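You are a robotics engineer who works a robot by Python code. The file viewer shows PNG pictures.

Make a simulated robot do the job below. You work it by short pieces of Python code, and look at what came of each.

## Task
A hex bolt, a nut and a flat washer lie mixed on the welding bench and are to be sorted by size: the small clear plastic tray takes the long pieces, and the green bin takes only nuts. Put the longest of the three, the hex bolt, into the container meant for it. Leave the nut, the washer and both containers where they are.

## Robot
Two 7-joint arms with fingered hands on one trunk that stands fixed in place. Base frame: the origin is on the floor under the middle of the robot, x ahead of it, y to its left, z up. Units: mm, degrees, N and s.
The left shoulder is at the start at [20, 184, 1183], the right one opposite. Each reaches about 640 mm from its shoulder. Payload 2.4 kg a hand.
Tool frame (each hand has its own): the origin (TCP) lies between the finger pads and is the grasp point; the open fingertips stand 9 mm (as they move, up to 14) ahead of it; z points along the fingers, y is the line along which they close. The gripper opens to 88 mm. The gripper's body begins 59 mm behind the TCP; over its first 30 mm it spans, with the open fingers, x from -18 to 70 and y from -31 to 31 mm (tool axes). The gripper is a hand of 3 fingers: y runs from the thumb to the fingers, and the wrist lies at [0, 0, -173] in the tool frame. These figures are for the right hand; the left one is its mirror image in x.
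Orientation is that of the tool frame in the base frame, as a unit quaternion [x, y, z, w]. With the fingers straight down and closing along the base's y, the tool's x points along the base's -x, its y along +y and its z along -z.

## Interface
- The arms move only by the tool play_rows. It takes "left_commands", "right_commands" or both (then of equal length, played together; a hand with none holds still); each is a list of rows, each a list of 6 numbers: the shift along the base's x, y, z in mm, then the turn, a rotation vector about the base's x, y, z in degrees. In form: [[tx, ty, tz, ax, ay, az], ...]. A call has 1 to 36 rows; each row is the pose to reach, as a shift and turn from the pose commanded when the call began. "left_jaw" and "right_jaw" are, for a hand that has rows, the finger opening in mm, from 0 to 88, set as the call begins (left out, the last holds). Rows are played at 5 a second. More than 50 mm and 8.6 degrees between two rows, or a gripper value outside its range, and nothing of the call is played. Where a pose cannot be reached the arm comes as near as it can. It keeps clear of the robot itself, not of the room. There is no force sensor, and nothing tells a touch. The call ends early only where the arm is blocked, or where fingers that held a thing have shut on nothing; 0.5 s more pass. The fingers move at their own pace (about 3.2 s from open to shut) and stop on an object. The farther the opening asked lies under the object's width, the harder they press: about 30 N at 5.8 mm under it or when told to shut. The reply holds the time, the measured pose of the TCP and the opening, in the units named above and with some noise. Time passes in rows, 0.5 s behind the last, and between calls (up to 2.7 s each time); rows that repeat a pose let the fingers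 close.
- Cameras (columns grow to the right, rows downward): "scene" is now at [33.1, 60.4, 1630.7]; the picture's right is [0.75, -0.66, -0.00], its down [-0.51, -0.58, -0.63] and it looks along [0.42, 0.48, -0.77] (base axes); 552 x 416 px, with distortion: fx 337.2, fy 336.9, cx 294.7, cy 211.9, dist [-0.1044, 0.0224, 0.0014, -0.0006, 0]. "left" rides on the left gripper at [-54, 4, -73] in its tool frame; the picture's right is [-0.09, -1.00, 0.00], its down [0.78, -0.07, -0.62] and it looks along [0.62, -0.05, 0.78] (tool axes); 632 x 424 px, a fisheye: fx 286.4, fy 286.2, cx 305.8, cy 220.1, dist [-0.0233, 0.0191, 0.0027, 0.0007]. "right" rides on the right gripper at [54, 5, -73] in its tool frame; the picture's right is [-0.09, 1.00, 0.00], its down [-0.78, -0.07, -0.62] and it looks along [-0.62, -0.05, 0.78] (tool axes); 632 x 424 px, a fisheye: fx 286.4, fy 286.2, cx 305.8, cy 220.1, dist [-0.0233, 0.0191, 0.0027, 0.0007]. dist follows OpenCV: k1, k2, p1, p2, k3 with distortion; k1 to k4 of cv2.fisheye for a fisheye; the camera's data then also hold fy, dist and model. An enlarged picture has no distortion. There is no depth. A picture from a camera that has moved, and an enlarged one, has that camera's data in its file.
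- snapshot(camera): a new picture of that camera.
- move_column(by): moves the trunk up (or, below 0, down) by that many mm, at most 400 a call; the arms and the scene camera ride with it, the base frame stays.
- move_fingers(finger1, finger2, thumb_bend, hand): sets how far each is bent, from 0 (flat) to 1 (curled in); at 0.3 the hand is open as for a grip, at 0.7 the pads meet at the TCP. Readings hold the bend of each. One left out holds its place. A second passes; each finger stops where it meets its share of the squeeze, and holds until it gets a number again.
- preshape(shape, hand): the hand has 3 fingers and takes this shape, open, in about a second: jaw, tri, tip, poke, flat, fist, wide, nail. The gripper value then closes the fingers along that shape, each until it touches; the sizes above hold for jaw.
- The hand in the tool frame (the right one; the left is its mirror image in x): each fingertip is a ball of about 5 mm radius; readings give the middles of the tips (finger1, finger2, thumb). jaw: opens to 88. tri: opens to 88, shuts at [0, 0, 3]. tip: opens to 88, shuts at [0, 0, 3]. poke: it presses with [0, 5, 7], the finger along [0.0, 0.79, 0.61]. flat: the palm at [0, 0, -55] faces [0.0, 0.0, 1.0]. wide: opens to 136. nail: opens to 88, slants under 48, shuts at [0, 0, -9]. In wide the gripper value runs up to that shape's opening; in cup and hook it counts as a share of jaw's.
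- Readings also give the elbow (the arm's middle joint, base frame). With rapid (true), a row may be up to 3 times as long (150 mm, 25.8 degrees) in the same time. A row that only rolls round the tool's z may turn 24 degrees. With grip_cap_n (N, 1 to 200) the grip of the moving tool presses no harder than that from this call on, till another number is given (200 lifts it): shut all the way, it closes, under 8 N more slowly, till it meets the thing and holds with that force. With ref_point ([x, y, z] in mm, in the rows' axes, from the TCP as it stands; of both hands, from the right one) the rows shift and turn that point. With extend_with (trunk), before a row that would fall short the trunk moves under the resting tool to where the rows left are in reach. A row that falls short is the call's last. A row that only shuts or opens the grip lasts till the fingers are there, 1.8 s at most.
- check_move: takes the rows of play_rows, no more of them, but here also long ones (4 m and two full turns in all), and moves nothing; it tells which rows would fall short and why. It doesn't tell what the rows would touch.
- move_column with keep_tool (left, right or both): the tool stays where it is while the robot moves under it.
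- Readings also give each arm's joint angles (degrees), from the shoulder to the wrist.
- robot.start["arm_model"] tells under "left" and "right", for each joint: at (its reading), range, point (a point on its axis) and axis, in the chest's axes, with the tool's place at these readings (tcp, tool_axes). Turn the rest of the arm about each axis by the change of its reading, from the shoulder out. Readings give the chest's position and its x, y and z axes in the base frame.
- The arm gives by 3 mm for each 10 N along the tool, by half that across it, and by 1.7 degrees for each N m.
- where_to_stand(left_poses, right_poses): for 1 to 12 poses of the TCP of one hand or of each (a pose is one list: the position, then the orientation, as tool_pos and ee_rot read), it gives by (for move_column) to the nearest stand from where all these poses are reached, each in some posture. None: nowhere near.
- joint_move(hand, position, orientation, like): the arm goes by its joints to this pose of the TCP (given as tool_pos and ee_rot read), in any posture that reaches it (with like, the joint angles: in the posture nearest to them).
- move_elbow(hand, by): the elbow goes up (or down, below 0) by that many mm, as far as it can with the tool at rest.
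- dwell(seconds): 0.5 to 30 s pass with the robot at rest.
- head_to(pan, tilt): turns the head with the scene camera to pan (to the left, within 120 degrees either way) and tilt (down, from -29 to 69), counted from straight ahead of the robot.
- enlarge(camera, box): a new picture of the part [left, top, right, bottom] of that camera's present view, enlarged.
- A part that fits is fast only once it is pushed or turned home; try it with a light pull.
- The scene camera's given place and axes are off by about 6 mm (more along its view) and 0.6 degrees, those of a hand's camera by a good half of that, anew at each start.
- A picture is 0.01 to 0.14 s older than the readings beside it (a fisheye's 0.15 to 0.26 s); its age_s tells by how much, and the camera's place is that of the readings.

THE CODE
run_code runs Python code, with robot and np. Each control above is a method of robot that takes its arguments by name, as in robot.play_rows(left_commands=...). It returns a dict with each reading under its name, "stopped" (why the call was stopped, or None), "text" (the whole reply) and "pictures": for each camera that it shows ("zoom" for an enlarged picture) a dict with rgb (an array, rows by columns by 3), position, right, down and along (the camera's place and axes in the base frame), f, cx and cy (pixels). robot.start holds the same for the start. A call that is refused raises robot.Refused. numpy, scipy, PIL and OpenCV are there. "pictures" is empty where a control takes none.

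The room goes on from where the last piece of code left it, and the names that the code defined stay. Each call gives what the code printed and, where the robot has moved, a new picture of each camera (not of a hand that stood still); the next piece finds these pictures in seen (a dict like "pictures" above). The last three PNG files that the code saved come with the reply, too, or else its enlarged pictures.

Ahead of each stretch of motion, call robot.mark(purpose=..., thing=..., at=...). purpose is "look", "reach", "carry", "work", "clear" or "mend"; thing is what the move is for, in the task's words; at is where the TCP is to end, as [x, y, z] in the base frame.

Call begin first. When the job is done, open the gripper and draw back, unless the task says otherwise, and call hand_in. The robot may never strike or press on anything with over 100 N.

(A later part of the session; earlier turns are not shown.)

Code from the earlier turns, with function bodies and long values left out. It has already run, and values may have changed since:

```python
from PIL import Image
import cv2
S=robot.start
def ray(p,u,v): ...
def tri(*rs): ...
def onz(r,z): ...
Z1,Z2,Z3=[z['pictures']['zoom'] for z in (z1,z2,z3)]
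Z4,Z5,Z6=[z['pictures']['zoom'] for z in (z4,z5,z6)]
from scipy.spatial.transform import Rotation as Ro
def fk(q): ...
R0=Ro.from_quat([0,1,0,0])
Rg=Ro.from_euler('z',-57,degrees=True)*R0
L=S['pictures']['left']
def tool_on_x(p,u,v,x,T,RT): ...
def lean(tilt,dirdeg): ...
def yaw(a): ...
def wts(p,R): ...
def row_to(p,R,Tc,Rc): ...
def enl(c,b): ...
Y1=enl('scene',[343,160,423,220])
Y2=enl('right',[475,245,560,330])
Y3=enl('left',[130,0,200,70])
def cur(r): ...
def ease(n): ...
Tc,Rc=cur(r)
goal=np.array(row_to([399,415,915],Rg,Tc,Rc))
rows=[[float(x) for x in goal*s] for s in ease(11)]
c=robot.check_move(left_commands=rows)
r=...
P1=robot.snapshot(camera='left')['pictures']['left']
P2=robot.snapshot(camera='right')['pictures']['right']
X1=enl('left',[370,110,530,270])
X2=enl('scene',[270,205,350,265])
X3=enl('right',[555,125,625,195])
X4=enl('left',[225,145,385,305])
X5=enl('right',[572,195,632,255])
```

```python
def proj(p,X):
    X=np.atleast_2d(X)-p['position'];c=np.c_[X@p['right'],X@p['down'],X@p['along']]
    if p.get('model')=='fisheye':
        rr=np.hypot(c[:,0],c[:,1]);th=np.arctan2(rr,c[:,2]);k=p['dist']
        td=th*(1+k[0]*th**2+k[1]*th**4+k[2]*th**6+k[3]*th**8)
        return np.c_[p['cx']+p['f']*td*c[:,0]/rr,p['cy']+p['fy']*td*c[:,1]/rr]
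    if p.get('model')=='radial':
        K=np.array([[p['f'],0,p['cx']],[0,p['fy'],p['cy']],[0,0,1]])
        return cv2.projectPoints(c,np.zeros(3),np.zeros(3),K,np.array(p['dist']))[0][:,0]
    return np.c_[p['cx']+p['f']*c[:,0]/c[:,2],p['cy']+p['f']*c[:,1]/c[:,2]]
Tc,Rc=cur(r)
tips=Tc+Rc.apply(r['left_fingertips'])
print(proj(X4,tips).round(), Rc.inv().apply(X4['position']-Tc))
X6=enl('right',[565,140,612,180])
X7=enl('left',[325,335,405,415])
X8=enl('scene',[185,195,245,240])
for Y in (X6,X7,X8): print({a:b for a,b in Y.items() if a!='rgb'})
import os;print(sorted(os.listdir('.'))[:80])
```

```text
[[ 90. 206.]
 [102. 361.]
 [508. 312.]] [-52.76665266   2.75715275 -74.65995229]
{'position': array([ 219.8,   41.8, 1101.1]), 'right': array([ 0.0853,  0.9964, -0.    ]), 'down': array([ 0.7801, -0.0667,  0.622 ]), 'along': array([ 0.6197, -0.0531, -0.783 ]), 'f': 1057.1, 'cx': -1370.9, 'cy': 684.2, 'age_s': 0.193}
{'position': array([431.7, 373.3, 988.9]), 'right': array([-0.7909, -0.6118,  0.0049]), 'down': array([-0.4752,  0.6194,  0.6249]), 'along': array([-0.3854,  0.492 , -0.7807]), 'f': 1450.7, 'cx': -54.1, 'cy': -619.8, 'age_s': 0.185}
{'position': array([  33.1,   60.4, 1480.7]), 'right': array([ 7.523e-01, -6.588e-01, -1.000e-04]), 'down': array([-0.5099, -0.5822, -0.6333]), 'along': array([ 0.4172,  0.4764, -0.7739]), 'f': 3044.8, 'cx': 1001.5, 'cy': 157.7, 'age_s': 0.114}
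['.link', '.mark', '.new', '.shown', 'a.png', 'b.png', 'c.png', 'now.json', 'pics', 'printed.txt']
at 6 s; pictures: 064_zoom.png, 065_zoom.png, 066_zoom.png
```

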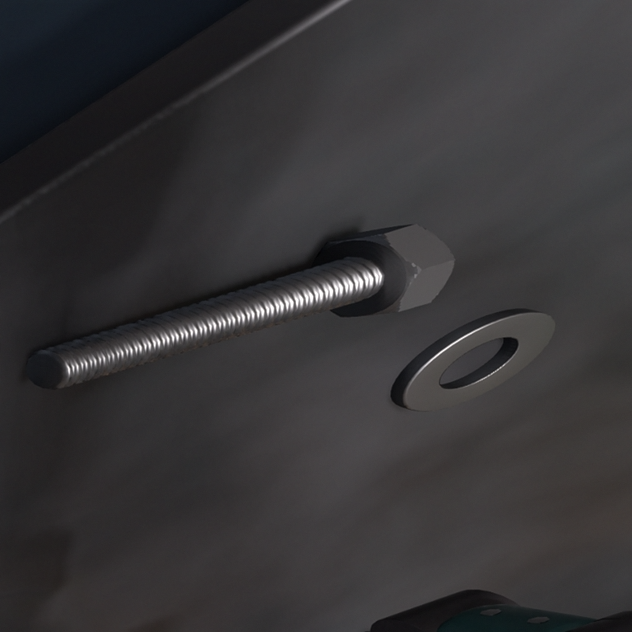

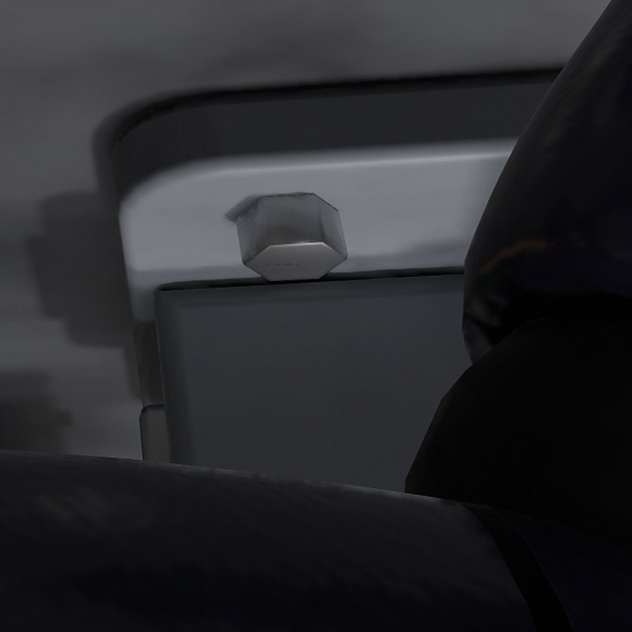

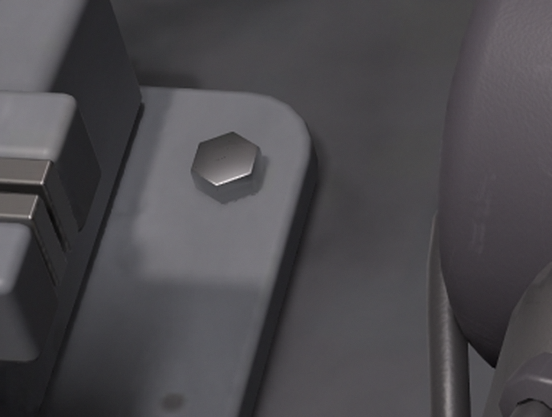

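```python
from scipy.optimize import least_squares
L2=dict(L);L2.update({k:Y3[k] for k in ('position','right','down','along')})
Rs=S['pictures']['right'];Ss=S['pictures']['scene']
# obs: point, camera, view id, picture, u, v, sigma(mm at the point)
obs=[('w','r','r0',Z6,461,166,.5),('w','l','l0',Z3,261,295,.4),('w','l','l1',Y3,310,362,.3),('w','l','l2',X4,388,396,.3),('w','r','r1',X6,478,363,.5),
('v','l','l0',L,150,127,1.5),('v','l','l1',L2,93,177,1.2),('v','l','l2',X7,294,261,.5),('v','s','s1',X8,226,158,.5),
('h0','r','r0',Z6,310,295,1),('h0','l','l0',Z3,346,147,.7),('h0','s','s0',Z1,77,221,1.2),
('t0','r','r0',Z6,95,394,.5),('t0','l','l0',Z3,513,15,1.),('t0','s','s0',Z1,152,241,1),
('t1','r','r1',X6,47,370,.5),('t1','l','l2',X1,338,160,.8),('t1','s','s1',X2,264,246,.7),
('n1','r','r1',X6,364,276,.7),('n1','l','l2',X1,165,430,4),
('b','r','r0',Z5,556,398,2.5),('b','r','r1',Y2,538,272,2.5),('b','s','s0',Z1,236,45,2.5),('b','s','s1',Y1,26,20,2.5)]
names=sorted({o[0] for o in obs});views=sorted({o[2] for o in obs});cams=['l','r','s']
def Rcam(p): return np.c_[p['right'],p['down'],p['along']]
def unpack(x):
    P=dict(zip(names,x[:3*len(names)].reshape(-1,3)));x=x[3*len(names):]
    C=dict(zip(cams,x[:18].reshape(3,6)));V=dict(zip(views,x[18:].reshape(-1,6)));return P,C,V
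def corr(p,e):
    q=dict(p);M=Rcam(p);q['position']=p['position']+M@e[:3];M=M@Ro.from_rotvec(np.radians(e[3:])).as_matrix()
    q['right'],q['down'],q['along']=M.T;return q
tipobs=[(tips[0],90,196),(tips[1],100,364),(tips[2],545,315)]
def res(x):
    P,C,V=unpack(x);out=[]
    for n,c,v,p,uu,vv,s in obs:
        o,d=ray(corr(p,C[c]+V[v]),uu,vv);out+=list(np.cross(P[n]-o,d)/s)
    for X,uu,vv in tipobs:
        o,d=ray(corr(X4,C['l']+V['l2']),uu,vv);out+=list(np.cross(X-o,d)/2.0)
    for c in cams:
        k=1 if c=='s' else .55
        out+=list(C[c]/(k*np.array([3.5,3.5,6,.35,.35,.35])))
    for v in views: out+=list(V[v]/np.array([.7,.7,.7,.08,.08,.08]))
    out+=[(P['t0'][2]-P['t1'][2])/.5,(P['t0'][2]-P['w'][2]-3)/.7,(P['h0'][2]-P['w'][2]-6.3)/.7,(P['n1'][2]-P['w'][2]-6.1)/.7]
    return np.array(out)
x0=np.r_[np.concatenate([tri(*[ray(o[3],o[4],o[5]) for o in obs if o[0]==n])[0] for n in names]),np.zeros(18+6*len(views))]
sol=least_squares(res,x0);P,C,V=unpack(sol.x)
sd=np.sqrt(np.diag(np.linalg.inv(sol.jac.T@sol.jac)))
print(2*sol.cost)
for i,n in enumerate(names): print(n,P[n].round(1),sd[3*i:3*i+3].round(1))
for c in cams: print(c,C[c].round(2))
for v in views: print(v,V[v].round(2))
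d=P['t1']-P['n1'];print(np.linalg.norm(d),np.degrees(np.arctan2(d[1],d[0])))
```

```text
28.103245118120252
b [568.9 465.8 884.7] [4.4 4.5 4.8]
h0 [382.  433.6 870.1] [1.1 1.6 2.1]
n1 [322.8 408.5 869.7] [1.3 2.2 2.1]
t0 [410.9 388.6 866.4] [1.1 1.4 2. ]
t1 [341.  360.2 866.3] [1.1 1.2 2. ]
v [215.6 556.7 884.5] [1.7 2.1 2.1]
w [349.4 463.4 863.6] [1.  1.5 2. ]
l [-0.6   0.8   6.36 -0.03 -0.14 -0.06]
r [-0.88 -0.17 -2.64 -0.05  0.    0.02]
s [ 2.42 -2.56 12.13  0.15  0.08 -0.05]
l0 [-0.45  0.04 -0.17  0.01 -0.04 -0.02]
l1 [ 0.74  0.2   0.24 -0.03  0.03  0.02]
l2 [-0.37 -0.13  0.21  0.02 -0.01 -0.01]
r0 [-0.13 -0.    0.04 -0.01 -0.02 -0.  ]
r1 [ 0.01 -0.02 -0.15  0.    0.02  0.01]
s0 [-0.14 -0.    0.02 -0.   -0.03  0.  ]
s1 [ 0.24 -0.1   0.14  0.01  0.04 -0.  ]
51.69727000675619 -69.35286051876804
at 6 s; pictures: none, as the robot has not moved
```

```python
Rg=yaw(-69.3)*R0
Tc,Rc=cur(r)
goal=np.array(row_to([329.5,390.7,890],Rg,Tc,Rc))
rows=[]
for s in ease(6):
    g=goal*s;g[2]=goal[2]*s**2;rows.append([float(x) for x in g])
robot.mark(purpose="reach",thing="hex bolt",at=[329.5,390.7,857])
r=robot.play_rows(left_commands=rows);print(r['text'])
W1=enl('left',[215,90,405,280]);print({a:b for a,b in W1.items() if a!='rgb'})
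W2=enl('right',[555,135,615,195]);print({a:b for a,b in W2.items() if a!='rgb'})
```

```text
time: 7.5
left_tool_pos: [327.7, 390.6, 890.4]
left_ee_rot: [0.567, 0.824, 0.004, 0.002]
left_finger_gap: 21.3
left_shape: nail
left_bend: [0.66, 0.66, 0.43]
left_fingertips: [[-7.7, 15.9, -9.6], [8.1, 15.8, -9.1], [0.6, -17.0, -8.4]]
left_joint angles: [144.2, 28.3, -20.1, 87.1, -12.1, -49.4, -4.3]
left_elbow: [162.4, 306.6, 1188.0]
right_tool_pos: [273.0, 36.9, 1027.1]
right_ee_rot: [-0.001, 1.0, 0.0, 0.001]
right_finger_gap: 88.0
right_shape: jaw
right_bend: [0.3, 0.3, 0.3]
right_fingertips: [[8.1, 48.7, 4.0], [-7.8, 48.7, 4.4], [-0.1, -50.4, 2.9]]
right_joint angles: [150.4, -4.2, 55.8, 84.6, -22.7, -75.6, -31.3]
right_elbow: [152.6, -146.3, 1233.3]
left joints allow a turn about the tool's z of: [200.0, -220.0]
trunk travel left (down, up): [-246.0, 584.0]
chest position: [0.6, -0.6, 1033.1]
chest axes: [[1.0, 0.0, -0.0002], [0.0, 1.0, -0.0002], [0.0002, 0.0002, 1.0]]
head pan, tilt: [48.8, 50.7]
{'position': array([350.6, 341.5, 964.5]), 'right': array([-0.9006, -0.4346, -0.0097]), 'down': array([-0.3462,  0.7034,  0.6209]), 'along': array([-0.263 ,  0.5625, -0.7838]), 'f': 844.0, 'cx': 300.6, 'cy': 439.2, 'age_s': 0.174}
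{'position': array([ 219.8,   41.9, 1101.1]), 'right': array([ 8.530e-02,  9.964e-01, -1.000e-04]), 'down': array([ 0.7802, -0.0667,  0.6219]), 'along': array([ 0.6197, -0.0531, -0.783 ]), 'f': 842.5, 'cx': -1012.5, 'cy': 593.3, 'age_s': 0.182}
at 7 s; pictures: scene, left, 068_zoom.png, 069_zoom.png
```

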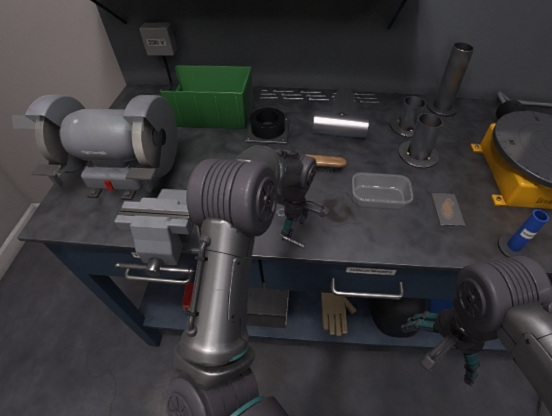

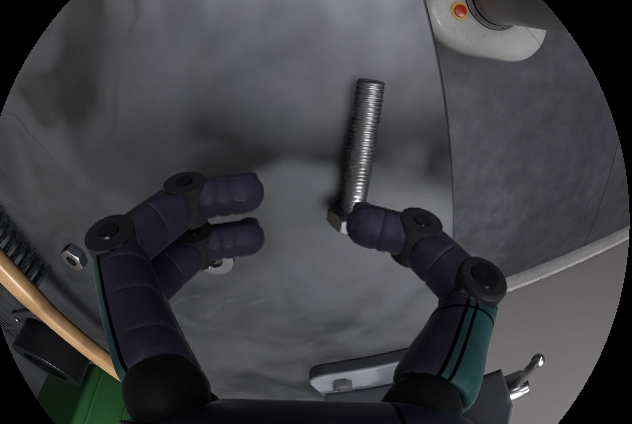

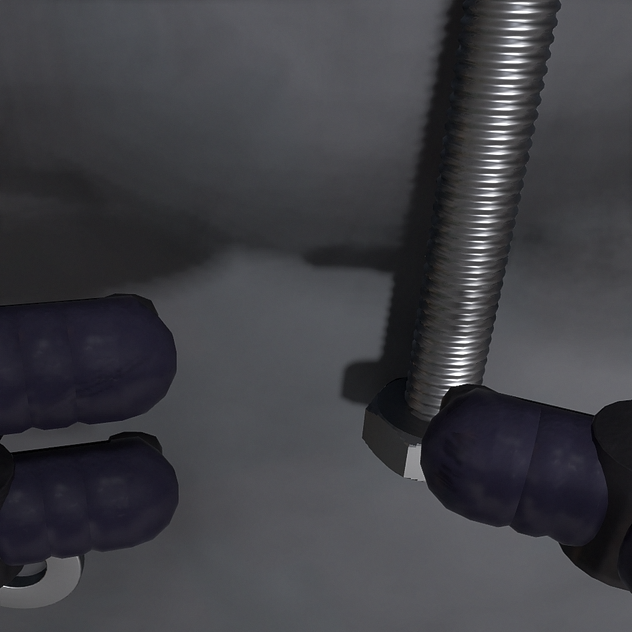

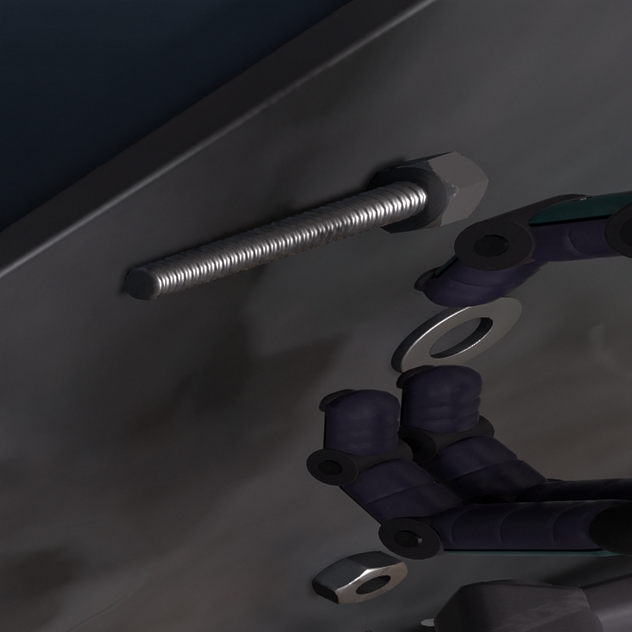

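```python
a=robot.enlarge(camera='right',box=[555,135,615,195]);W3=a['pictures']['zoom'];print(a['text'][:300])
W4=enl('left',[270,65,450,245])
W5=enl('scene',[265,215,325,260])
for Y in (W3,W4,W5): print({a:b for a,b in Y.items() if a!='rgb'})
print(np.abs(W3['rgb'].astype(float)-W2['rgb'])[140:310,120:490].mean(),np.abs(W3['rgb'].astype(float)-W2['rgb'])[400:600,0:250].mean())
print(onz(ray(corr(W2,C['r']),141,283),866.3),onz(ray(corr(W2,C['r']),410,198),869.7))
print(onz(ray(corr(W1,C['l']),508,10),866.8),onz(ray(corr(W1,C['l']),447,380),869.7))
```

```text
2.94 times; it has an f, cx and cy of its own
{'position': array([ 219.8,   41.9, 1101.1]), 'right': array([ 8.530e-02,  9.964e-01, -1.000e-04]), 'down': array([ 0.7802, -0.0667,  0.6219]), 'along': array([ 0.6197, -0.0531, -0.783 ]), 'f': 842.5, 'cx': -1012.5, 'cy': 593.3, 'age_s': 0.182}
{'position': array([350.6, 341.5, 964.5]), 'right': array([-0.9006, -0.4346, -0.0097]), 'down': array([-0.3462,  0.7034,  0.6209]), 'along': array([-0.263 ,  0.5625, -0.7838]), 'f': 819.4, 'cx': 116.5, 'cy': 553.2, 'age_s': 0.174}
{'position': array([  33.1,   60.5, 1480.7]), 'right': array([ 0.7523, -0.6588,  0.    ]), 'down': array([-0.5099, -0.5822, -0.6332]), 'along': array([ 0.4172,  0.4764, -0.774 ]), 'f': 3093.4, 'cx': 273.3, 'cy': -26.9, 'age_s': 0.136}
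0.8361897191308956 0.8408066666666667
[323.4 353.8 866.3] [304.6 401.9 869.7]
[323.3 354.3 866.8] [306.4 393.7 869.7]
at 7 s; pictures: 071_zoom.png, 072_zoom.png, 073_zoom.png
```

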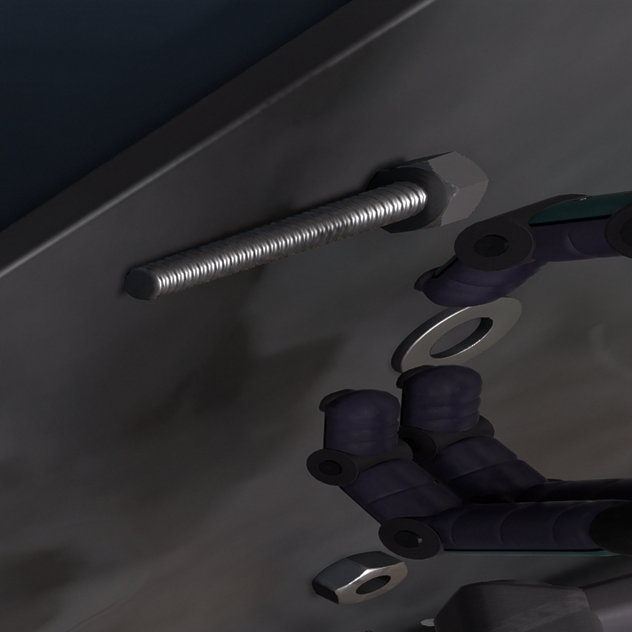

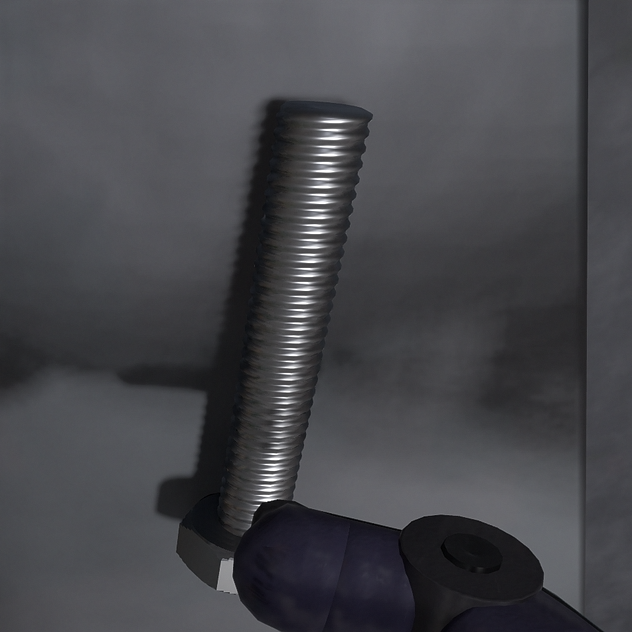

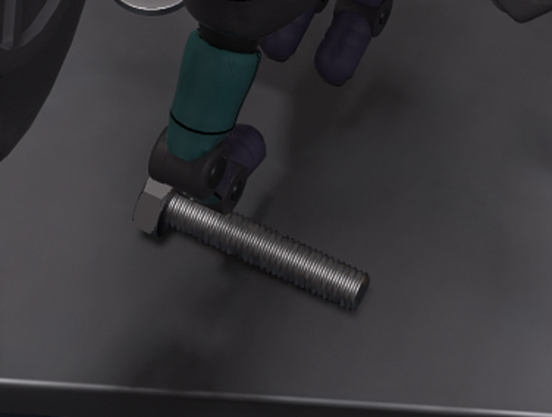

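```python
print('scene now',onz(ray(corr(W5,C['s']),363,291),866.3),'fish now',onz(ray(corr(W2,C['r']),141,283),866.3),onz(ray(corr(W4,C['l']),326,110),866.3))
print('scene before',onz(ray(corr(X2,C['s']),264,246),866.3),'fish before',onz(ray(corr(X6,C['r']),47,370),866.3))
obs=[o for o in obs if not (o[0]=='t1' and o[1]=='s')]
Ln=seen['left']
obs+=[('t2','r','r1',W2,141,283,.5),('t2','l','l3',W4,326,110,.4),('t2','s','s1',W5,363,291,.6),
('n2','r','r1',W2,410,198,.8),('n2','s','s1',W5,168,210,1.0),('n2','l','l3',W4,254,512,1.5),
('u','r','r0',Z6,455,456,.7),('u','r','r1',W2,373,585,.7),('u','l','l3',Ln,71,260,1.2)]
names=sorted({o[0] for o in obs});views=sorted({o[2] for o in obs})
x0=np.r_[np.concatenate([tri(*[ray(o[3],o[4],o[5]) for o in obs if o[0]==n])[0] for n in names]),np.zeros(18+6*len(views))]
def res2(x):
    P,_,_=unpack(x);return np.r_[res(x),(P['t2'][2]-P['t0'][2])/.5,(P['n2'][2]-P['t2'][2]-3.2)/.7]
sol=least_squares(res2,x0);P,C,V=unpack(sol.x)
sd=np.sqrt(np.diag(np.linalg.inv(sol.jac.T@sol.jac)))
print(2*sol.cost)
for i,n in enumerate(names): print(n,P[n].round(1),sd[3*i:3*i+3].round(1))
for c in cams: print(c,C[c].round(2))
for v in views: print(v,V[v].round(2))
d=P['t2']-P['n2'];print(np.linalg.norm(d),np.degrees(np.arctan2(d[1],d[0])))
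Tc,Rc=cur(r)
print(Rc.inv().apply(W4['position']-Tc))
print('tool frame',Rc.inv().apply(P['t2']-Tc).round(1),Rc.inv().apply(P['n2']-Tc).round(1))
Lc=corr(W1,C['l']+V['l3']);Rr=corr(W2,C['r']+V['r1'])
for nm,a,b in [('f1',(112,364),(362,412)),('f2',(122,496),(443,390)),('th',(487,456),(462,282))]:
    X=tri(ray(Lc,*a),ray(Rr,*b));print(nm,X,Rc.inv().apply(X[0]-Tc).round(1))
```

```text
scene now [323.1 354.6 866.3] fish now [323.4 353.8 866.3] [323.8 352.  866.3]
scene before [339.9 360.3 866.3] fish before [341.2 360.1 866.3]
35.45320804645881
b [568.1 464.6 884.9] [4.4 4.5 4.7]
h0 [381.7 433.1 869.9] [1.  1.3 1.9]
n1 [322.5 407.8 869.6] [1.2 2.  1.9]
n2 [303.3 399.3 869.9] [1.1 1.5 1.9]
t0 [410.5 388.  866.4] [1.  1.2 1.8]
t1 [340.8 359.8 866.3] [1.  1.1 1.8]
t2 [322.9 353.  866.5] [0.9 1.1 1.8]
u [442.6 515.1 867.1] [2.3 4.1 3.1]
v [215.4 556.1 884.4] [1.5 1.8 2.1]
w [349.1 463.  863.5] [0.9 1.2 1.8]
l [-0.23  1.39  6.56  0.01 -0.1  -0.08]
r [-1.13 -0.32 -2.55 -0.05 -0.01 -0.01]
s [ 2.7  -1.99 11.55  0.14  0.08  0.04]
l0 [-0.43  0.01 -0.17  0.01 -0.04 -0.02]
l1 [ 0.8   0.08  0.23 -0.02  0.03  0.02]
l2 [-0.34 -0.67  0.16  0.04 -0.01 -0.01]
l3 [-0.06  0.76  0.07 -0.02 -0.   -0.01]
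r0 [-0.12  0.    0.02 -0.01 -0.02  0.  ]
r1 [-0.02 -0.05 -0.13 -0.    0.02 -0.  ]
s0 [-0.14 -0.06  0.03  0.01 -0.03  0.  ]
s1 [ 0.25 -0.02  0.13 -0.    0.04  0.  ]
50.42452267681053 -67.12259351906799
[-53.94928889   4.50008096 -74.12997706]
tool frame [-33.4 -18.1  23.7] [ 16.9 -19.8  20.4]
f1 (array([346.7, 387.9, 902.8]), [0.4, 0.4]) [ -9.3  16.9 -12.3]
f2 (array([341.3, 400.6, 904. ]), [0.2, 0.2]) [  4.5  16.4 -13.4]
th (array([313.3, 383. , 901.6]), [0.6, 0.6]) [ -1.9 -16.1 -11.3]
at 7 s; pictures: none, as the robot has not moved
```

```python
goal=np.array([-17.6,-7.2,-12,0,0,1.2])
# level the tool as well
goal[3:]=np.degrees((yaw(-67.9)*R0*Rc.inv()).as_rotvec())*[.5,.5,1]
rows=[]
for s in ease(3):
    g=goal*s;g[2]=goal[2]*s**2;rows.append([float(x) for x in g])
robot.mark(purpose="reach",thing="hex bolt",at=[310.3,383,856])
r=robot.play_rows(left_commands=rows);print(r['text'][:420])
U1=enl('left',[215,90,405,280]);print({a:b for a,b in U1.items() if a!='rgb'})
U2=enl('right',[555,135,615,195])
```

```text
time: 8.5
left_tool_pos: [310.8, 383.2, 878.7]
left_ee_rot: [0.559, 0.829, 0.004, 0.001]
left_finger_gap: 21.3
left_shape: nail
left_bend: [0.66, 0.66, 0.43]
left_fingertips: [[-7.7, 15.9, -9.6], [8.1, 15.8, -9.1], [0.6, -17.0, -8.4]]
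left_joint angles: [146.4, 27.7, -22.1, 94.5, -12.4, -43.9, -3.0]
left_elbow: [156.5, 305.0, 1191.9]
right_tool_pos: [273.0, 36.8, 1027.1]
right_ee_rot: [-0.001, 1.0, 0.0, 0.001]
right_
{'position': array([335.5, 335.6, 952. ]), 'right': array([-0.8922, -0.4517, -0.007 ]), 'down': array([-0.3575,  0.6965,  0.6222]), 'along': array([-0.2761,  0.5576, -0.7828]), 'f': 844.0, 'cx': 300.6, 'cy': 439.2, 'age_s': 0.178}
at 8 s; pictures: scene, left, 075_zoom.png, 076_zoom.png
```

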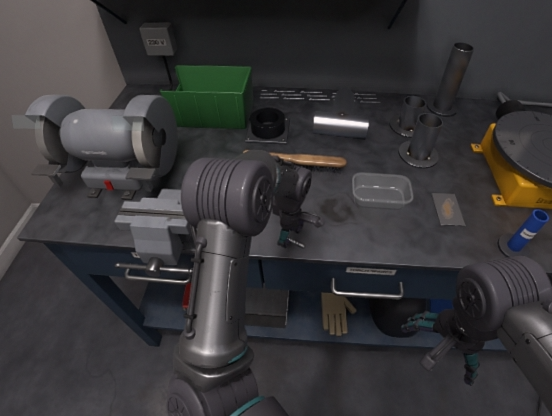

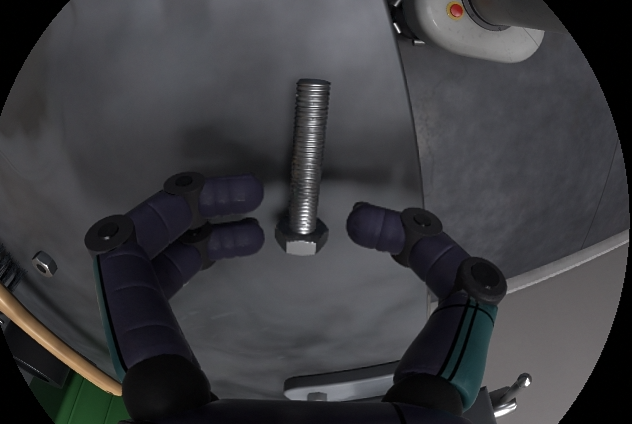

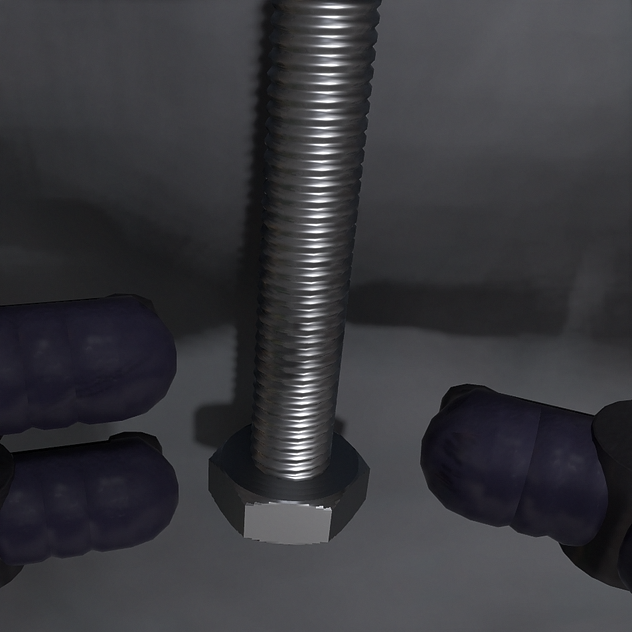

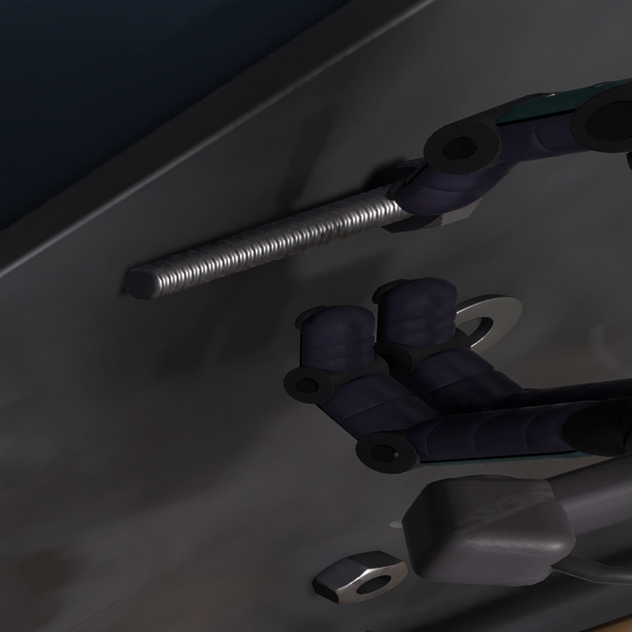

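```python
robot.mark(purpose="reach",thing="hex bolt",at=[310.8,383,856])
r=robot.play_rows(left_commands=[[0,0,-7,0,0,0],[0.1,-0.3,-15,0,0,0],[0.2,-0.5,-20.5,0,0,0],[0.2,-0.5,-22.7,0,0,0]]);print(r['text'][:330])
r=robot.play_rows(left_commands=[[0,0,0,0,0,0]],left_jaw=0,grip_cap_n=5);print(r['text'][:330],r['stopped'])
U3=enl('left',[215,120,405,310])
U4=enl('right',[555,135,615,195])
```

```text
time: 9.7
left_tool_pos: [311.8, 382.7, 856.4]
left_ee_rot: [0.559, 0.829, 0.004, 0.001]
left_finger_gap: 21.4
left_shape: nail
left_bend: [0.66, 0.66, 0.43]
left_fingertips: [[-7.7, 15.9, -9.6], [8.1, 15.8, -9.1], [0.6, -17.0, -8.4]]
left_joint angles: [142.5, 28.8, -21.0, 94.5, -12.4, -40.2, -2.9]
left_elbow: [164.9, 309.6, 11
time: 11.2
left_tool_pos: [312.0, 382.8, 856.2]
left_ee_rot: [0.559, 0.829, 0.004, 0.001]
left_finger_gap: 5.6
left_shape: nail
left_bend: [0.74, 0.74, 0.97]
left_fingertips: [[-7.3, 6.9, -9.3], [7.8, 6.6, -9.6], [-0.3, -9.7, -10.4]]
left_joint angles: [142.4, 28.9, -21.0, 94.5, -12.4, -40.2, -2.9]
left_elbow: [164.9, 309.6, 118 None
at 11 s; pictures: scene, left, 080_zoom.png, 081_zoom.png
```

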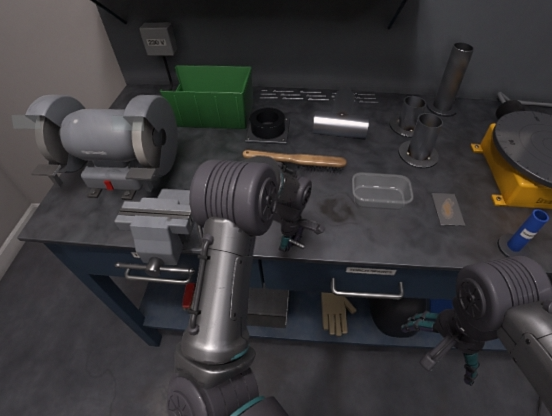

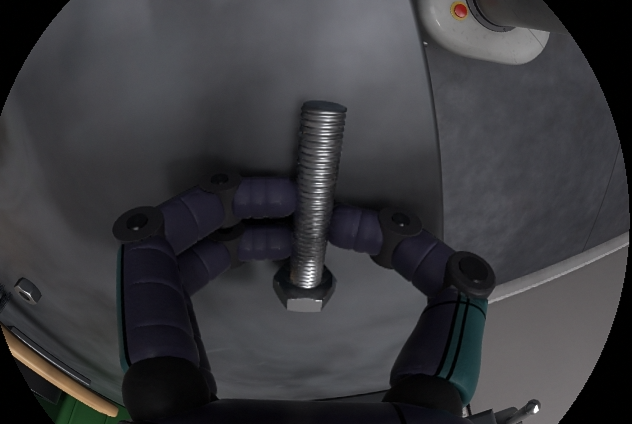

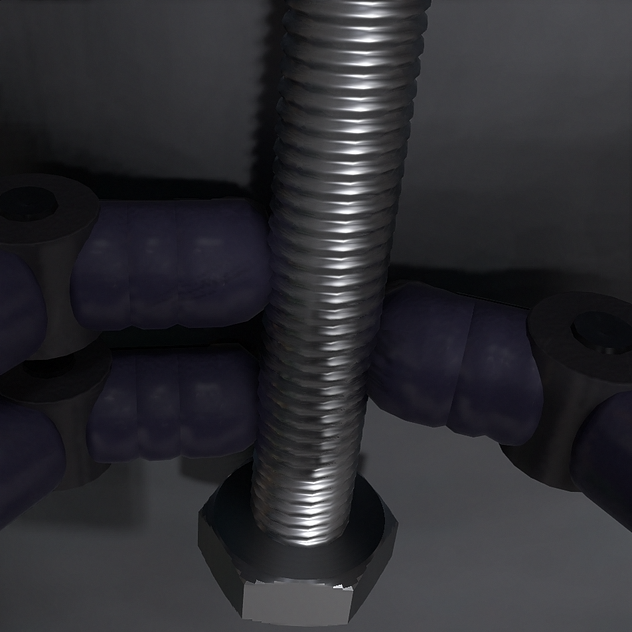

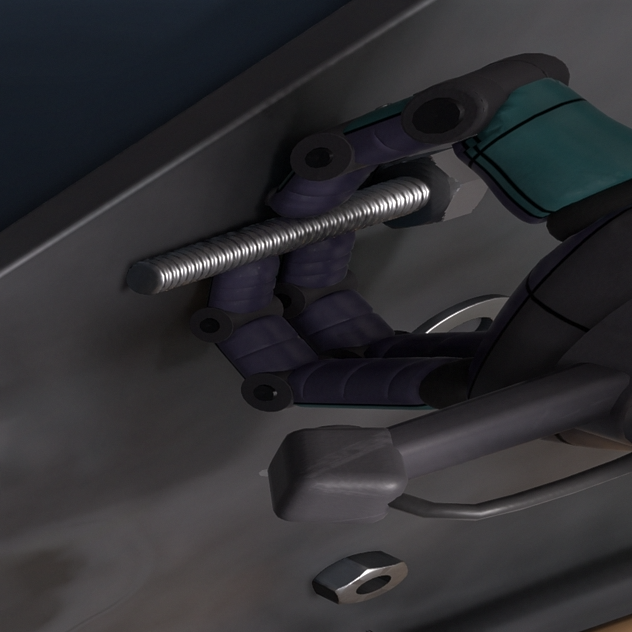

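```python
def sdr(xy,c,ang,a,b,rc):
    d=np.atleast_2d(xy)[:,:2]-c;ca,sa=np.cos(np.radians(ang)),np.sin(np.radians(ang))
    q=np.c_[np.abs(d@[ca,sa])-a+rc,np.abs(d@[-sa,ca])-b+rc]
    return np.linalg.norm(np.maximum(q,0),axis=1)+np.minimum(q.max(1),0)-rc
def oz(r_,z):
    o,d=r_;return o+d*(z-o[2])/d[2]
rim=[(corr(Y1,C['s']+V['s1']),[(125,91),(250,97),(380,105),(430,118),(462,150),(475,205),(482,250),(470,282),(430,300),(300,294),(170,286),(110,275),(80,255),(66,225),(62,150),(72,112),(95,96)]),
(corr(Z4,C['s']+V['s0']),[(130,86),(250,92),(370,100),(415,113),(443,145),(456,205),(463,255),(450,283),(410,299),(280,294),(150,284),(100,268),(77,235),(73,140),(85,104)]),
(corr(Y2,C['r']+V['r1']),[(400,181),(440,190),(470,222),(491,258),(475,282),(440,305),(300,357),(140,413),(100,418),(65,405),(350,193),(200,264),(80,324)]),
(corr(Z5,C['r']+V['r0']),[(310,223),(355,234),(410,290),(450,340),(456,370),(435,410),(380,448),(300,490),(230,253),(170,285)])]
bot=[(rim[0][0],[(77,295),(100,325),(150,337),(260,342),(370,346),(410,335)]),(rim[1][0],[(130,317),(260,327),(370,333),(405,320)]),(rim[2][0],[(300,124),(260,132),(180,170),(90,213)]),(rim[3][0],[(210,178),(170,185)])]
def rt(x):
    out=[]
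    for p,pts in rim: out+=list(sdr(np.array([oz(ray(p,*q),x[6]) for q in pts]),x[:2],*x[2:6]))
    for p,pts in bot: out+=list(sdr(np.array([oz(ray(p,*q),862) for q in pts]),x[:2],x[2],x[7],x[8],16))
    return np.array(out)
st=least_squares(rt,[553,336,-46,68,45,20,905,58,35]);TR=st.x;print(TR.round(1),np.sqrt(np.mean(st.fun**2)))
Tc,Rc=cur(r);Ln=corr(seen['left'],C['l']);Rr=corr(U4,C['r']+V['r1'])
for nm,a,b in [('f1 dip',(220,179),(209,326)),('f1 pip',(136,221),(263,393)),('th dip',(399,220),(319,157)),('th pip',(471,268),(436,116)),('bolt tip',(324,106),(143,276))]:
    X=tri(ray(Ln,*a),ray(Rr,*b));print(nm,X,Rc.inv().apply(X[0]-Tc).round(1))
print(r['text'])
```

```text
[555.3 338.3 -45.7  70.   46.2  24.3 903.8  59.2  32. ] 1.5220253352465258
f1 dip (array([336.9, 378.3, 868.5]), [0.6, 0.6]) [-13.5  21.5 -12.2]
f1 pip (array([350.1, 384.2, 885.6]), [0.7, 0.7]) [-12.9  36.1 -29.2]
th dip (array([291.9, 368.1, 869.9]), [0.6, 0.6]) [ -6.1 -24.  -13.9]
th pip (array([279.3, 361.7, 887.7]), [0.5, 0.5]) [ -7.2 -38.  -31.8]
bolt tip (array([322. , 352.7, 865.3]), [1.0, 1.0]) [-31.6  -1.9  -9.2]
time: 11.2
left_tool_pos: [312.0, 382.8, 856.2]
left_ee_rot: [0.559, 0.829, 0.004, 0.001]
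left_finger_gap: 5.6
left_shape: nail
left_bend: [0.74, 0.74, 0.97]
left_fingertips: [[-7.3, 6.9, -9.3], [7.8, 6.6, -9.6], [-0.3, -9.7, -10.4]]
left_joint angles: [142.4, 28.9, -21.0, 94.5, -12.4, -40.2, -2.9]
left_elbow: [164.9, 309.6, 1181.0]
right_tool_pos: [272.9, 36.7, 1027.1]
right_ee_rot: [-0.001, 1.0, 0.0, 0.001]
right_finger_gap: 88.0
right_shape: jaw
right_bend: [0.3, 0.3, 0.3]
right_fingertips: [[8.1, 48.7, 4.0], [-7.8, 48.7, 4.4], [-0.1, -50.4, 2.9]]
right_joint angles: [150.4, -4.2, 55.8, 84.6, -22.7, -75.6, -31.3]
right_elbow: [152.6, -146.3, 1233.3]
left joints allow a turn about the tool's z of: [200.0, -230.0]
trunk travel left (down, up): [-246.0, 584.0]
chest position: [0.6, -0.7, 1033.1]
chest axes: [[1.0, 0.0, -0.0001], [0.0, 1.0, 0.0], [0.0001, 0.0, 1.0]]
head pan, tilt: [48.8, 50.7]
at 11 s; pictures: none, as the robot has not moved
```

```python
from scipy.optimize import minimize
def seg(a,b,r0,r1,n=4): return [np.r_[np.array(a)*(1-s)+np.array(b)*s,r0*(1-s)+r1*s] for s in np.linspace(0,1,n)]
def hand(op):
    H=[]
    for x,sg,rr in ((-8,1,0),(8,1,0),(0,-1,1)):
        y0=1.5 if sg<0 else 0
        tip=[x,sg*(7+y0+op),-9.5];dip=[x,sg*(22+y0+op),-11.5];pip=[x,sg*(37+y0+.8*op),-29-.3*op];base=[x,sg*22,-59]
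        H+=seg(tip,dip,6+rr*.5,7+rr)+seg(dip,pip,7+rr,8.5+rr)+seg(pip,base,8.5+rr,9+rr,6)
    H+=[np.array([0,0,-85,31.]),np.array([-56,4,-78,17.])]
    return np.array(H)
BOLT=np.array(seg([-29,-1.5,-9],[18,-1.5,-12],5.5,5,8)+[np.array([21,-1.5,-12.2,9.5])])
SP=np.vstack([hand(0),hand(7),BOLT]);COM=np.array([3,-1.5,-11.])
ZT=859.5;ZF=ZT+2.5;ZR=904
def wallclear(X,rad):
    h=np.clip((X[:,2]-ZF)/(ZR-ZF),0,1)
    d=np.array([-sdr(p,TR[:2],TR[2],58+8*t,33+9*t,16+4*t)[0] for p,t in zip(X,h)])
    up=np.maximum(X[:,2]-ZR,0)
    dd=np.where(up>0,np.hypot(np.maximum(d,0),up),d)
    return dd-rad
def pose(x): return x[:3],Ro.from_rotvec(np.radians([x[3],x[4],0]))*yaw(x[5])*R0
SH=np.array([20.3,183.5,1033.4])
def cons(x,m):
    p,R=pose(x);X=p+R.apply(SP[:,:3])
    return np.r_[wallclear(X,SP[:,3])-m,X[:,2]-SP[:,3]-ZF-2,455-np.linalg.norm(p+R.apply([0,0,-173])-SH)]
for m in (5,8):
  for y0 in (-46,-20,0,20,44,70):
    o=minimize(lambda x:(pose(x)[0]+pose(x)[1].apply(COM))[2],[555,338,890,10,-33,y0],constraints={'type':'ineq','fun':cons,'args':(m,)},method='SLSQP',options={'maxiter':80})
    p,R=pose(o.x);print(m,y0,o.success,o.x.round(1),round(o.fun,1),cons(o.x,m).min().round(1),'head',(p+R.apply(BOLT[-1,:3])).round(),'tip',(p+R.apply(BOLT[0,:3])).round())
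```

```text
5 -46 True [ 559.2  339.7  880.2    2.3  -39.3 -114.6] 888.8 -0.0 head [557. 359. 895.] tip [543. 314. 878.]
5 -20 False [570.4 326.5 876.7   5.  -41.6  31.7] 883.5 -0.0 head [550. 314. 874.] tip [583. 339. 901.]
5 0 True [559.2 338.8 874.9   6.5 -37.7  38.3] 882.4 -0.0 head [540. 324. 873.] tip [572. 354. 898.]
5 20 True [559.2 338.8 874.9   6.5 -37.7  38.3] 882.4 -0.0 head [540. 324. 873.] tip [572. 354. 898.]
5 44 True [559.2 338.8 874.9   6.5 -37.7  38.3] 882.4 -0.0 head [540. 324. 874.] tip [572. 354. 898.]
5 70 True [559.2 338.8 874.9   6.5 -37.7  38.3] 882.4 -0.0 head [540. 324. 873.] tip [572. 354. 898.]
8 -46 True [561.5 340.  877.   12.9 -36.9  31.5] 883.9 -0.0 head [541. 327. 874.] tip [576. 350. 902.]
8 -20 True [561.5 340.  877.   12.9 -36.9  31.5] 883.9 -0.0 head [541. 327. 874.] tip [576. 350. 902.]
8 0 True [561.5 340.  877.   12.9 -36.9  31.5] 883.9 -0.0 head [541. 327. 874.] tip [576. 350. 902.]
8 20 True [561.5 340.  877.   12.9 -36.9  31.5] 883.9 -0.0 head [541. 327. 874.] tip [576. 350. 902.]
8 44 True [561.5 340.  877.   12.9 -36.9  31.5] 883.9 -0.0 head [541. 327. 874.] tip [576. 350. 902.]
8 70 True [561.5 340.  877.   12.9 -36.9  31.5] 883.9 0.0 head [541. 327. 874.] tip [576. 350. 902.]
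at 11 s; pictures: none, as the robot has not moved
```

```python
robot.mark(purpose="carry",thing="hex bolt",at=[561,340,877])
r=robot.play_rows(left_commands=[[0,0,8*i,0,0,0] for i in range(1,5)]);print(r['text'][:330],r['stopped'])
U5=enl('right',[555,135,615,195])
```

```text
time: 12.5
left_tool_pos: [311.4, 382.7, 887.5]
left_ee_rot: [0.559, 0.829, 0.003, 0.002]
left_finger_gap: 5.6
left_shape: nail
left_bend: [0.74, 0.74, 0.97]
left_fingertips: [[-7.3, 6.9, -9.3], [7.8, 6.6, -9.6], [-0.3, -9.7, -10.4]]
left_joint angles: [147.8, 26.9, -22.5, 94.4, -12.1, -45.5, -3.2]
left_elbow: [151.8, 302.1, 119 None
at 12 s; pictures: scene, left, 084_zoom.png
```

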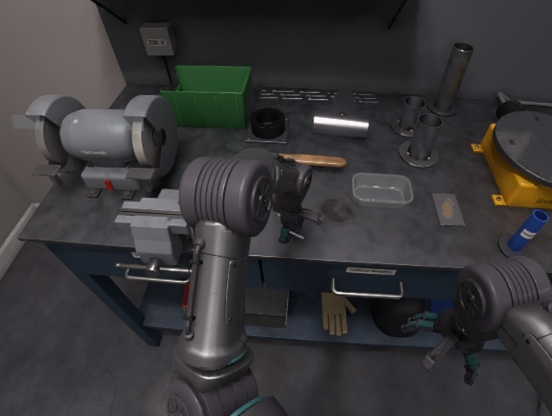

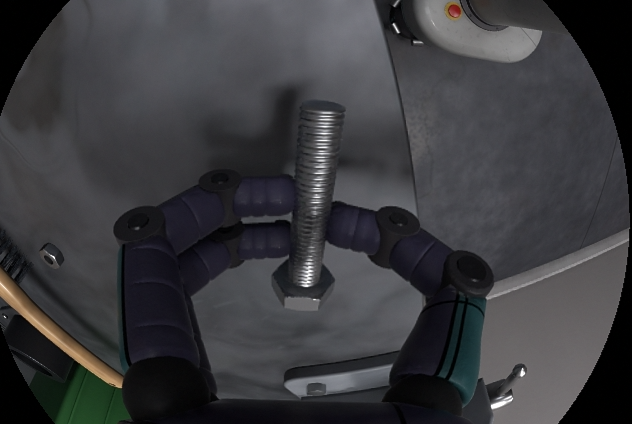

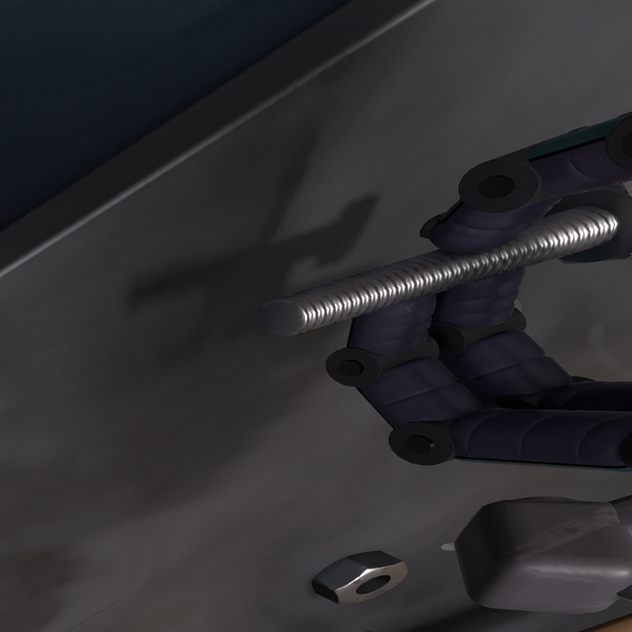

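```python
Tc,Rc=cur(r)
xg=np.array([560.5,339.5,925,10.5,-37.8,31])
rows=[];info=[]
for s in ease(20):
    p=Tc+(xg[:3]-Tc)*s
    p[2]=(1-s)**3*Tc[2]+3*s*(1-s)**2*945+3*s*s*(1-s)*965+s**3*xg[2]
    R=Ro.from_rotvec(np.radians([xg[3]*s,xg[4]*s,0]))*yaw((xg[5]+68)*s)*Rc
    rows.append(row_to(p,R,Tc,Rc))
    X=p+R.apply(SP[:,:3]);o_=np.maximum(sdr(X,TR[:2],*TR[2:6]),0)
    info.append((p.round(),round(float(np.linalg.norm(p+R.apply([0,0,-173])-SH))),round(float((np.hypot(o_,np.maximum(X[:,2]-ZR,0))-SP[:,3]).min()))))
for i in info: print(i)
print(max(np.degrees((Ro.from_rotvec(np.radians(a[3:]))*Ro.from_rotvec(np.radians(b[3:])).inv()).magnitude()) for a,b in zip(rows[1:],rows)))
last=list(rows[-1]);last[2]-=48
print(robot.check_move(left_commands=rows+[last])['text'])
```

```text
(array([313., 382., 889.]), 353, 125)
(array([318., 381., 892.]), 355, 121)
(array([327., 380., 898.]), 358, 116)
(array([337., 378., 904.]), 362, 110)
(array([350., 376., 912.]), 366, 104)
(array([365., 373., 919.]), 372, 95)
(array([382., 371., 927.]), 379, 84)
(array([399., 367., 933.]), 385, 71)
(array([417., 364., 939.]), 393, 61)
(array([436., 361., 943.]), 400, 55)
(array([455., 358., 945.]), 408, 53)
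(array([473., 355., 946.]), 415, 45)
(array([490., 352., 945.]), 422, 36)
(array([507., 349., 943.]), 429, 29)
(array([522., 346., 939.]), 436, 25)
(array([535., 344., 936.]), 441, 20)
(array([545., 342., 932.]), 446, 16)
(array([554., 341., 928.]), 450, 12)
(array([559., 340., 926.]), 453, 9)
(array([560., 340., 925.]), 454, 8)
7.9593657221172265
every row is in reach
left fingertips at the last pose, as now bent (base frame): [[556.0, 347.0, 888.0], [546.0, 340.0, 879.0], [558.0, 329.0, 887.0]]
at 12 s; pictures: scene
```

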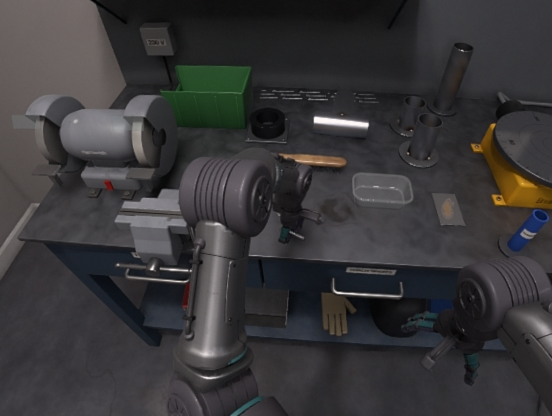

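```python
robot.mark(purpose="carry",thing="hex bolt",at=[560.5,339.5,877])
r=robot.play_rows(left_commands=rows);print(r['text'][:350],r['stopped'])
Q1=enl('right',[475,245,575,345])
Q2=enl('scene',[335,145,425,215])
```

```text
time: 16.8
left_tool_pos: [559.9, 339.6, 925.8]
left_ee_rot: [-0.253, 0.907, 0.001, 0.336]
left_finger_gap: 5.3
left_shape: nail
left_bend: [0.74, 0.74, 0.96]
left_fingertips: [[-7.3, 6.9, -9.3], [7.8, 6.6, -9.6], [-0.3, -11.3, -8.7]]
left_joint angles: [110.5, 8.4, -26.4, 37.9, 30.8, -36.4, 92.6]
left_elbow: [248.3, 230.7, 1093.0]
right_tool_pos:  None
at 17 s; pictures: scene, left, 089_zoom.png, 090_zoom.png
```

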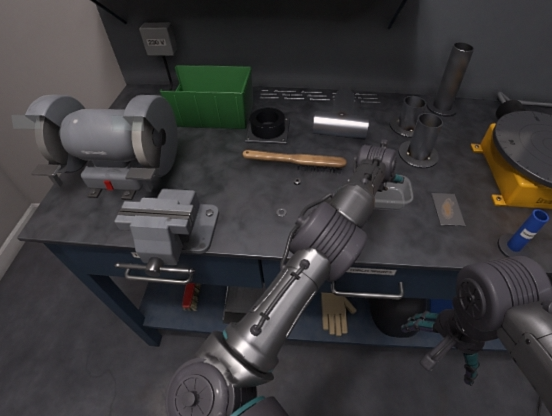

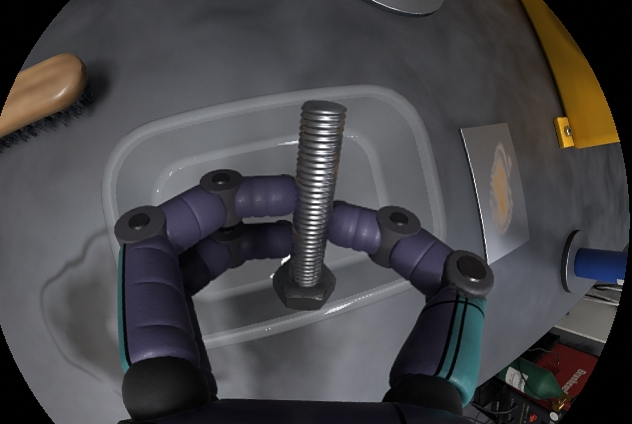

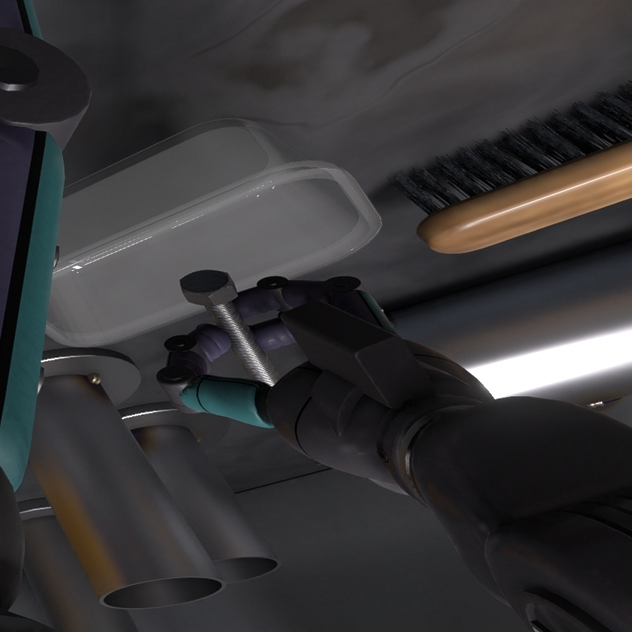

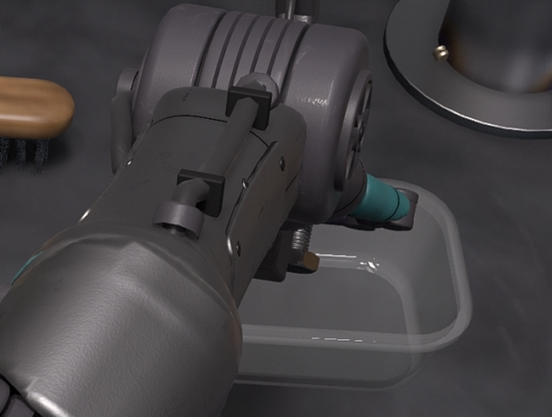

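```python
Tc,Rc=cur(r)
def outline(a,b,rc,z,c=None,ang=None):
    c=TR[:2] if c is None else c;ang=TR[2] if ang is None else ang
    pts=[]
    for k,(sx,sy) in enumerate([(1,1),(-1,1),(-1,-1),(1,-1)]):
        for t in np.linspace(0,90,6)+90*k: pts.append([sx*(a-rc)+rc*np.cos(np.radians(t)),sy*(b-rc)+rc*np.sin(np.radians(t)),0])
    pts=np.array(pts+[pts[0]]);pts=np.vstack([np.linspace(p,q,6) for p,q in zip(pts,pts[1:])])
    return yaw(ang).apply(pts)+[c[0],c[1],z]
LH=corr(seen['left'],C['l'])
def draw(p,k,name,extra=None):
    im=cv2.resize(np.clip(p['rgb'].astype(float)*1.6,0,255).astype(np.uint8),None,fx=k,fy=k,interpolation=cv2.INTER_CUBIC)
    for O,col in ((outline(*TR[3:6],TR[6]),(255,0,0)),(outline(TR[7],TR[8],16,862),(0,255,0))):
        cv2.polylines(im,[((proj(p,O)+.5)*k-.5).round().astype(np.int32)],False,col,1)
    if extra is not None:
        for O in extra: cv2.polylines(im,[((proj(p,O)+.5)*k-.5).round().astype(np.int32)],True,(255,255,0),1)
    Image.fromarray(im).save(name)
box=[Tc+Rc.apply([[18,31,z],[18,-31,z],[-18,-31,z],[-18,31,z]]) for z in (-59,-89)]
draw(LH,2,'a.png');draw(corr(Q1,C['r']+V['r1']),1.6,'b.png',box);draw(corr(Q2,C['s']+V['s1']),1.6,'c.png',box)
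X=tri(ray(corr(Q1,C['r']),300,310),ray(corr(Q2,C['s']),268,277));print(X,Rc.inv().apply(X[0]-Tc))
X=tri(ray(corr(Q1,C['r']),208,287),ray(corr(Q2,C['s']),300,264),ray(LH,304,284));print(X,Rc.inv().apply(X[0]-Tc))
```

```text
(array([490.3, 307.4, 959.9]), [0.3, 0.3]) [ 38.91612267  -1.8107866  -74.3375171 ]
(array([538.1, 324.5, 921.8]), [1.4, 2.6, 1.8]) [ 23.44759218  -2.46888395 -12.78143314]
at 17 s; pictures: a.png, b.png, c.png
```

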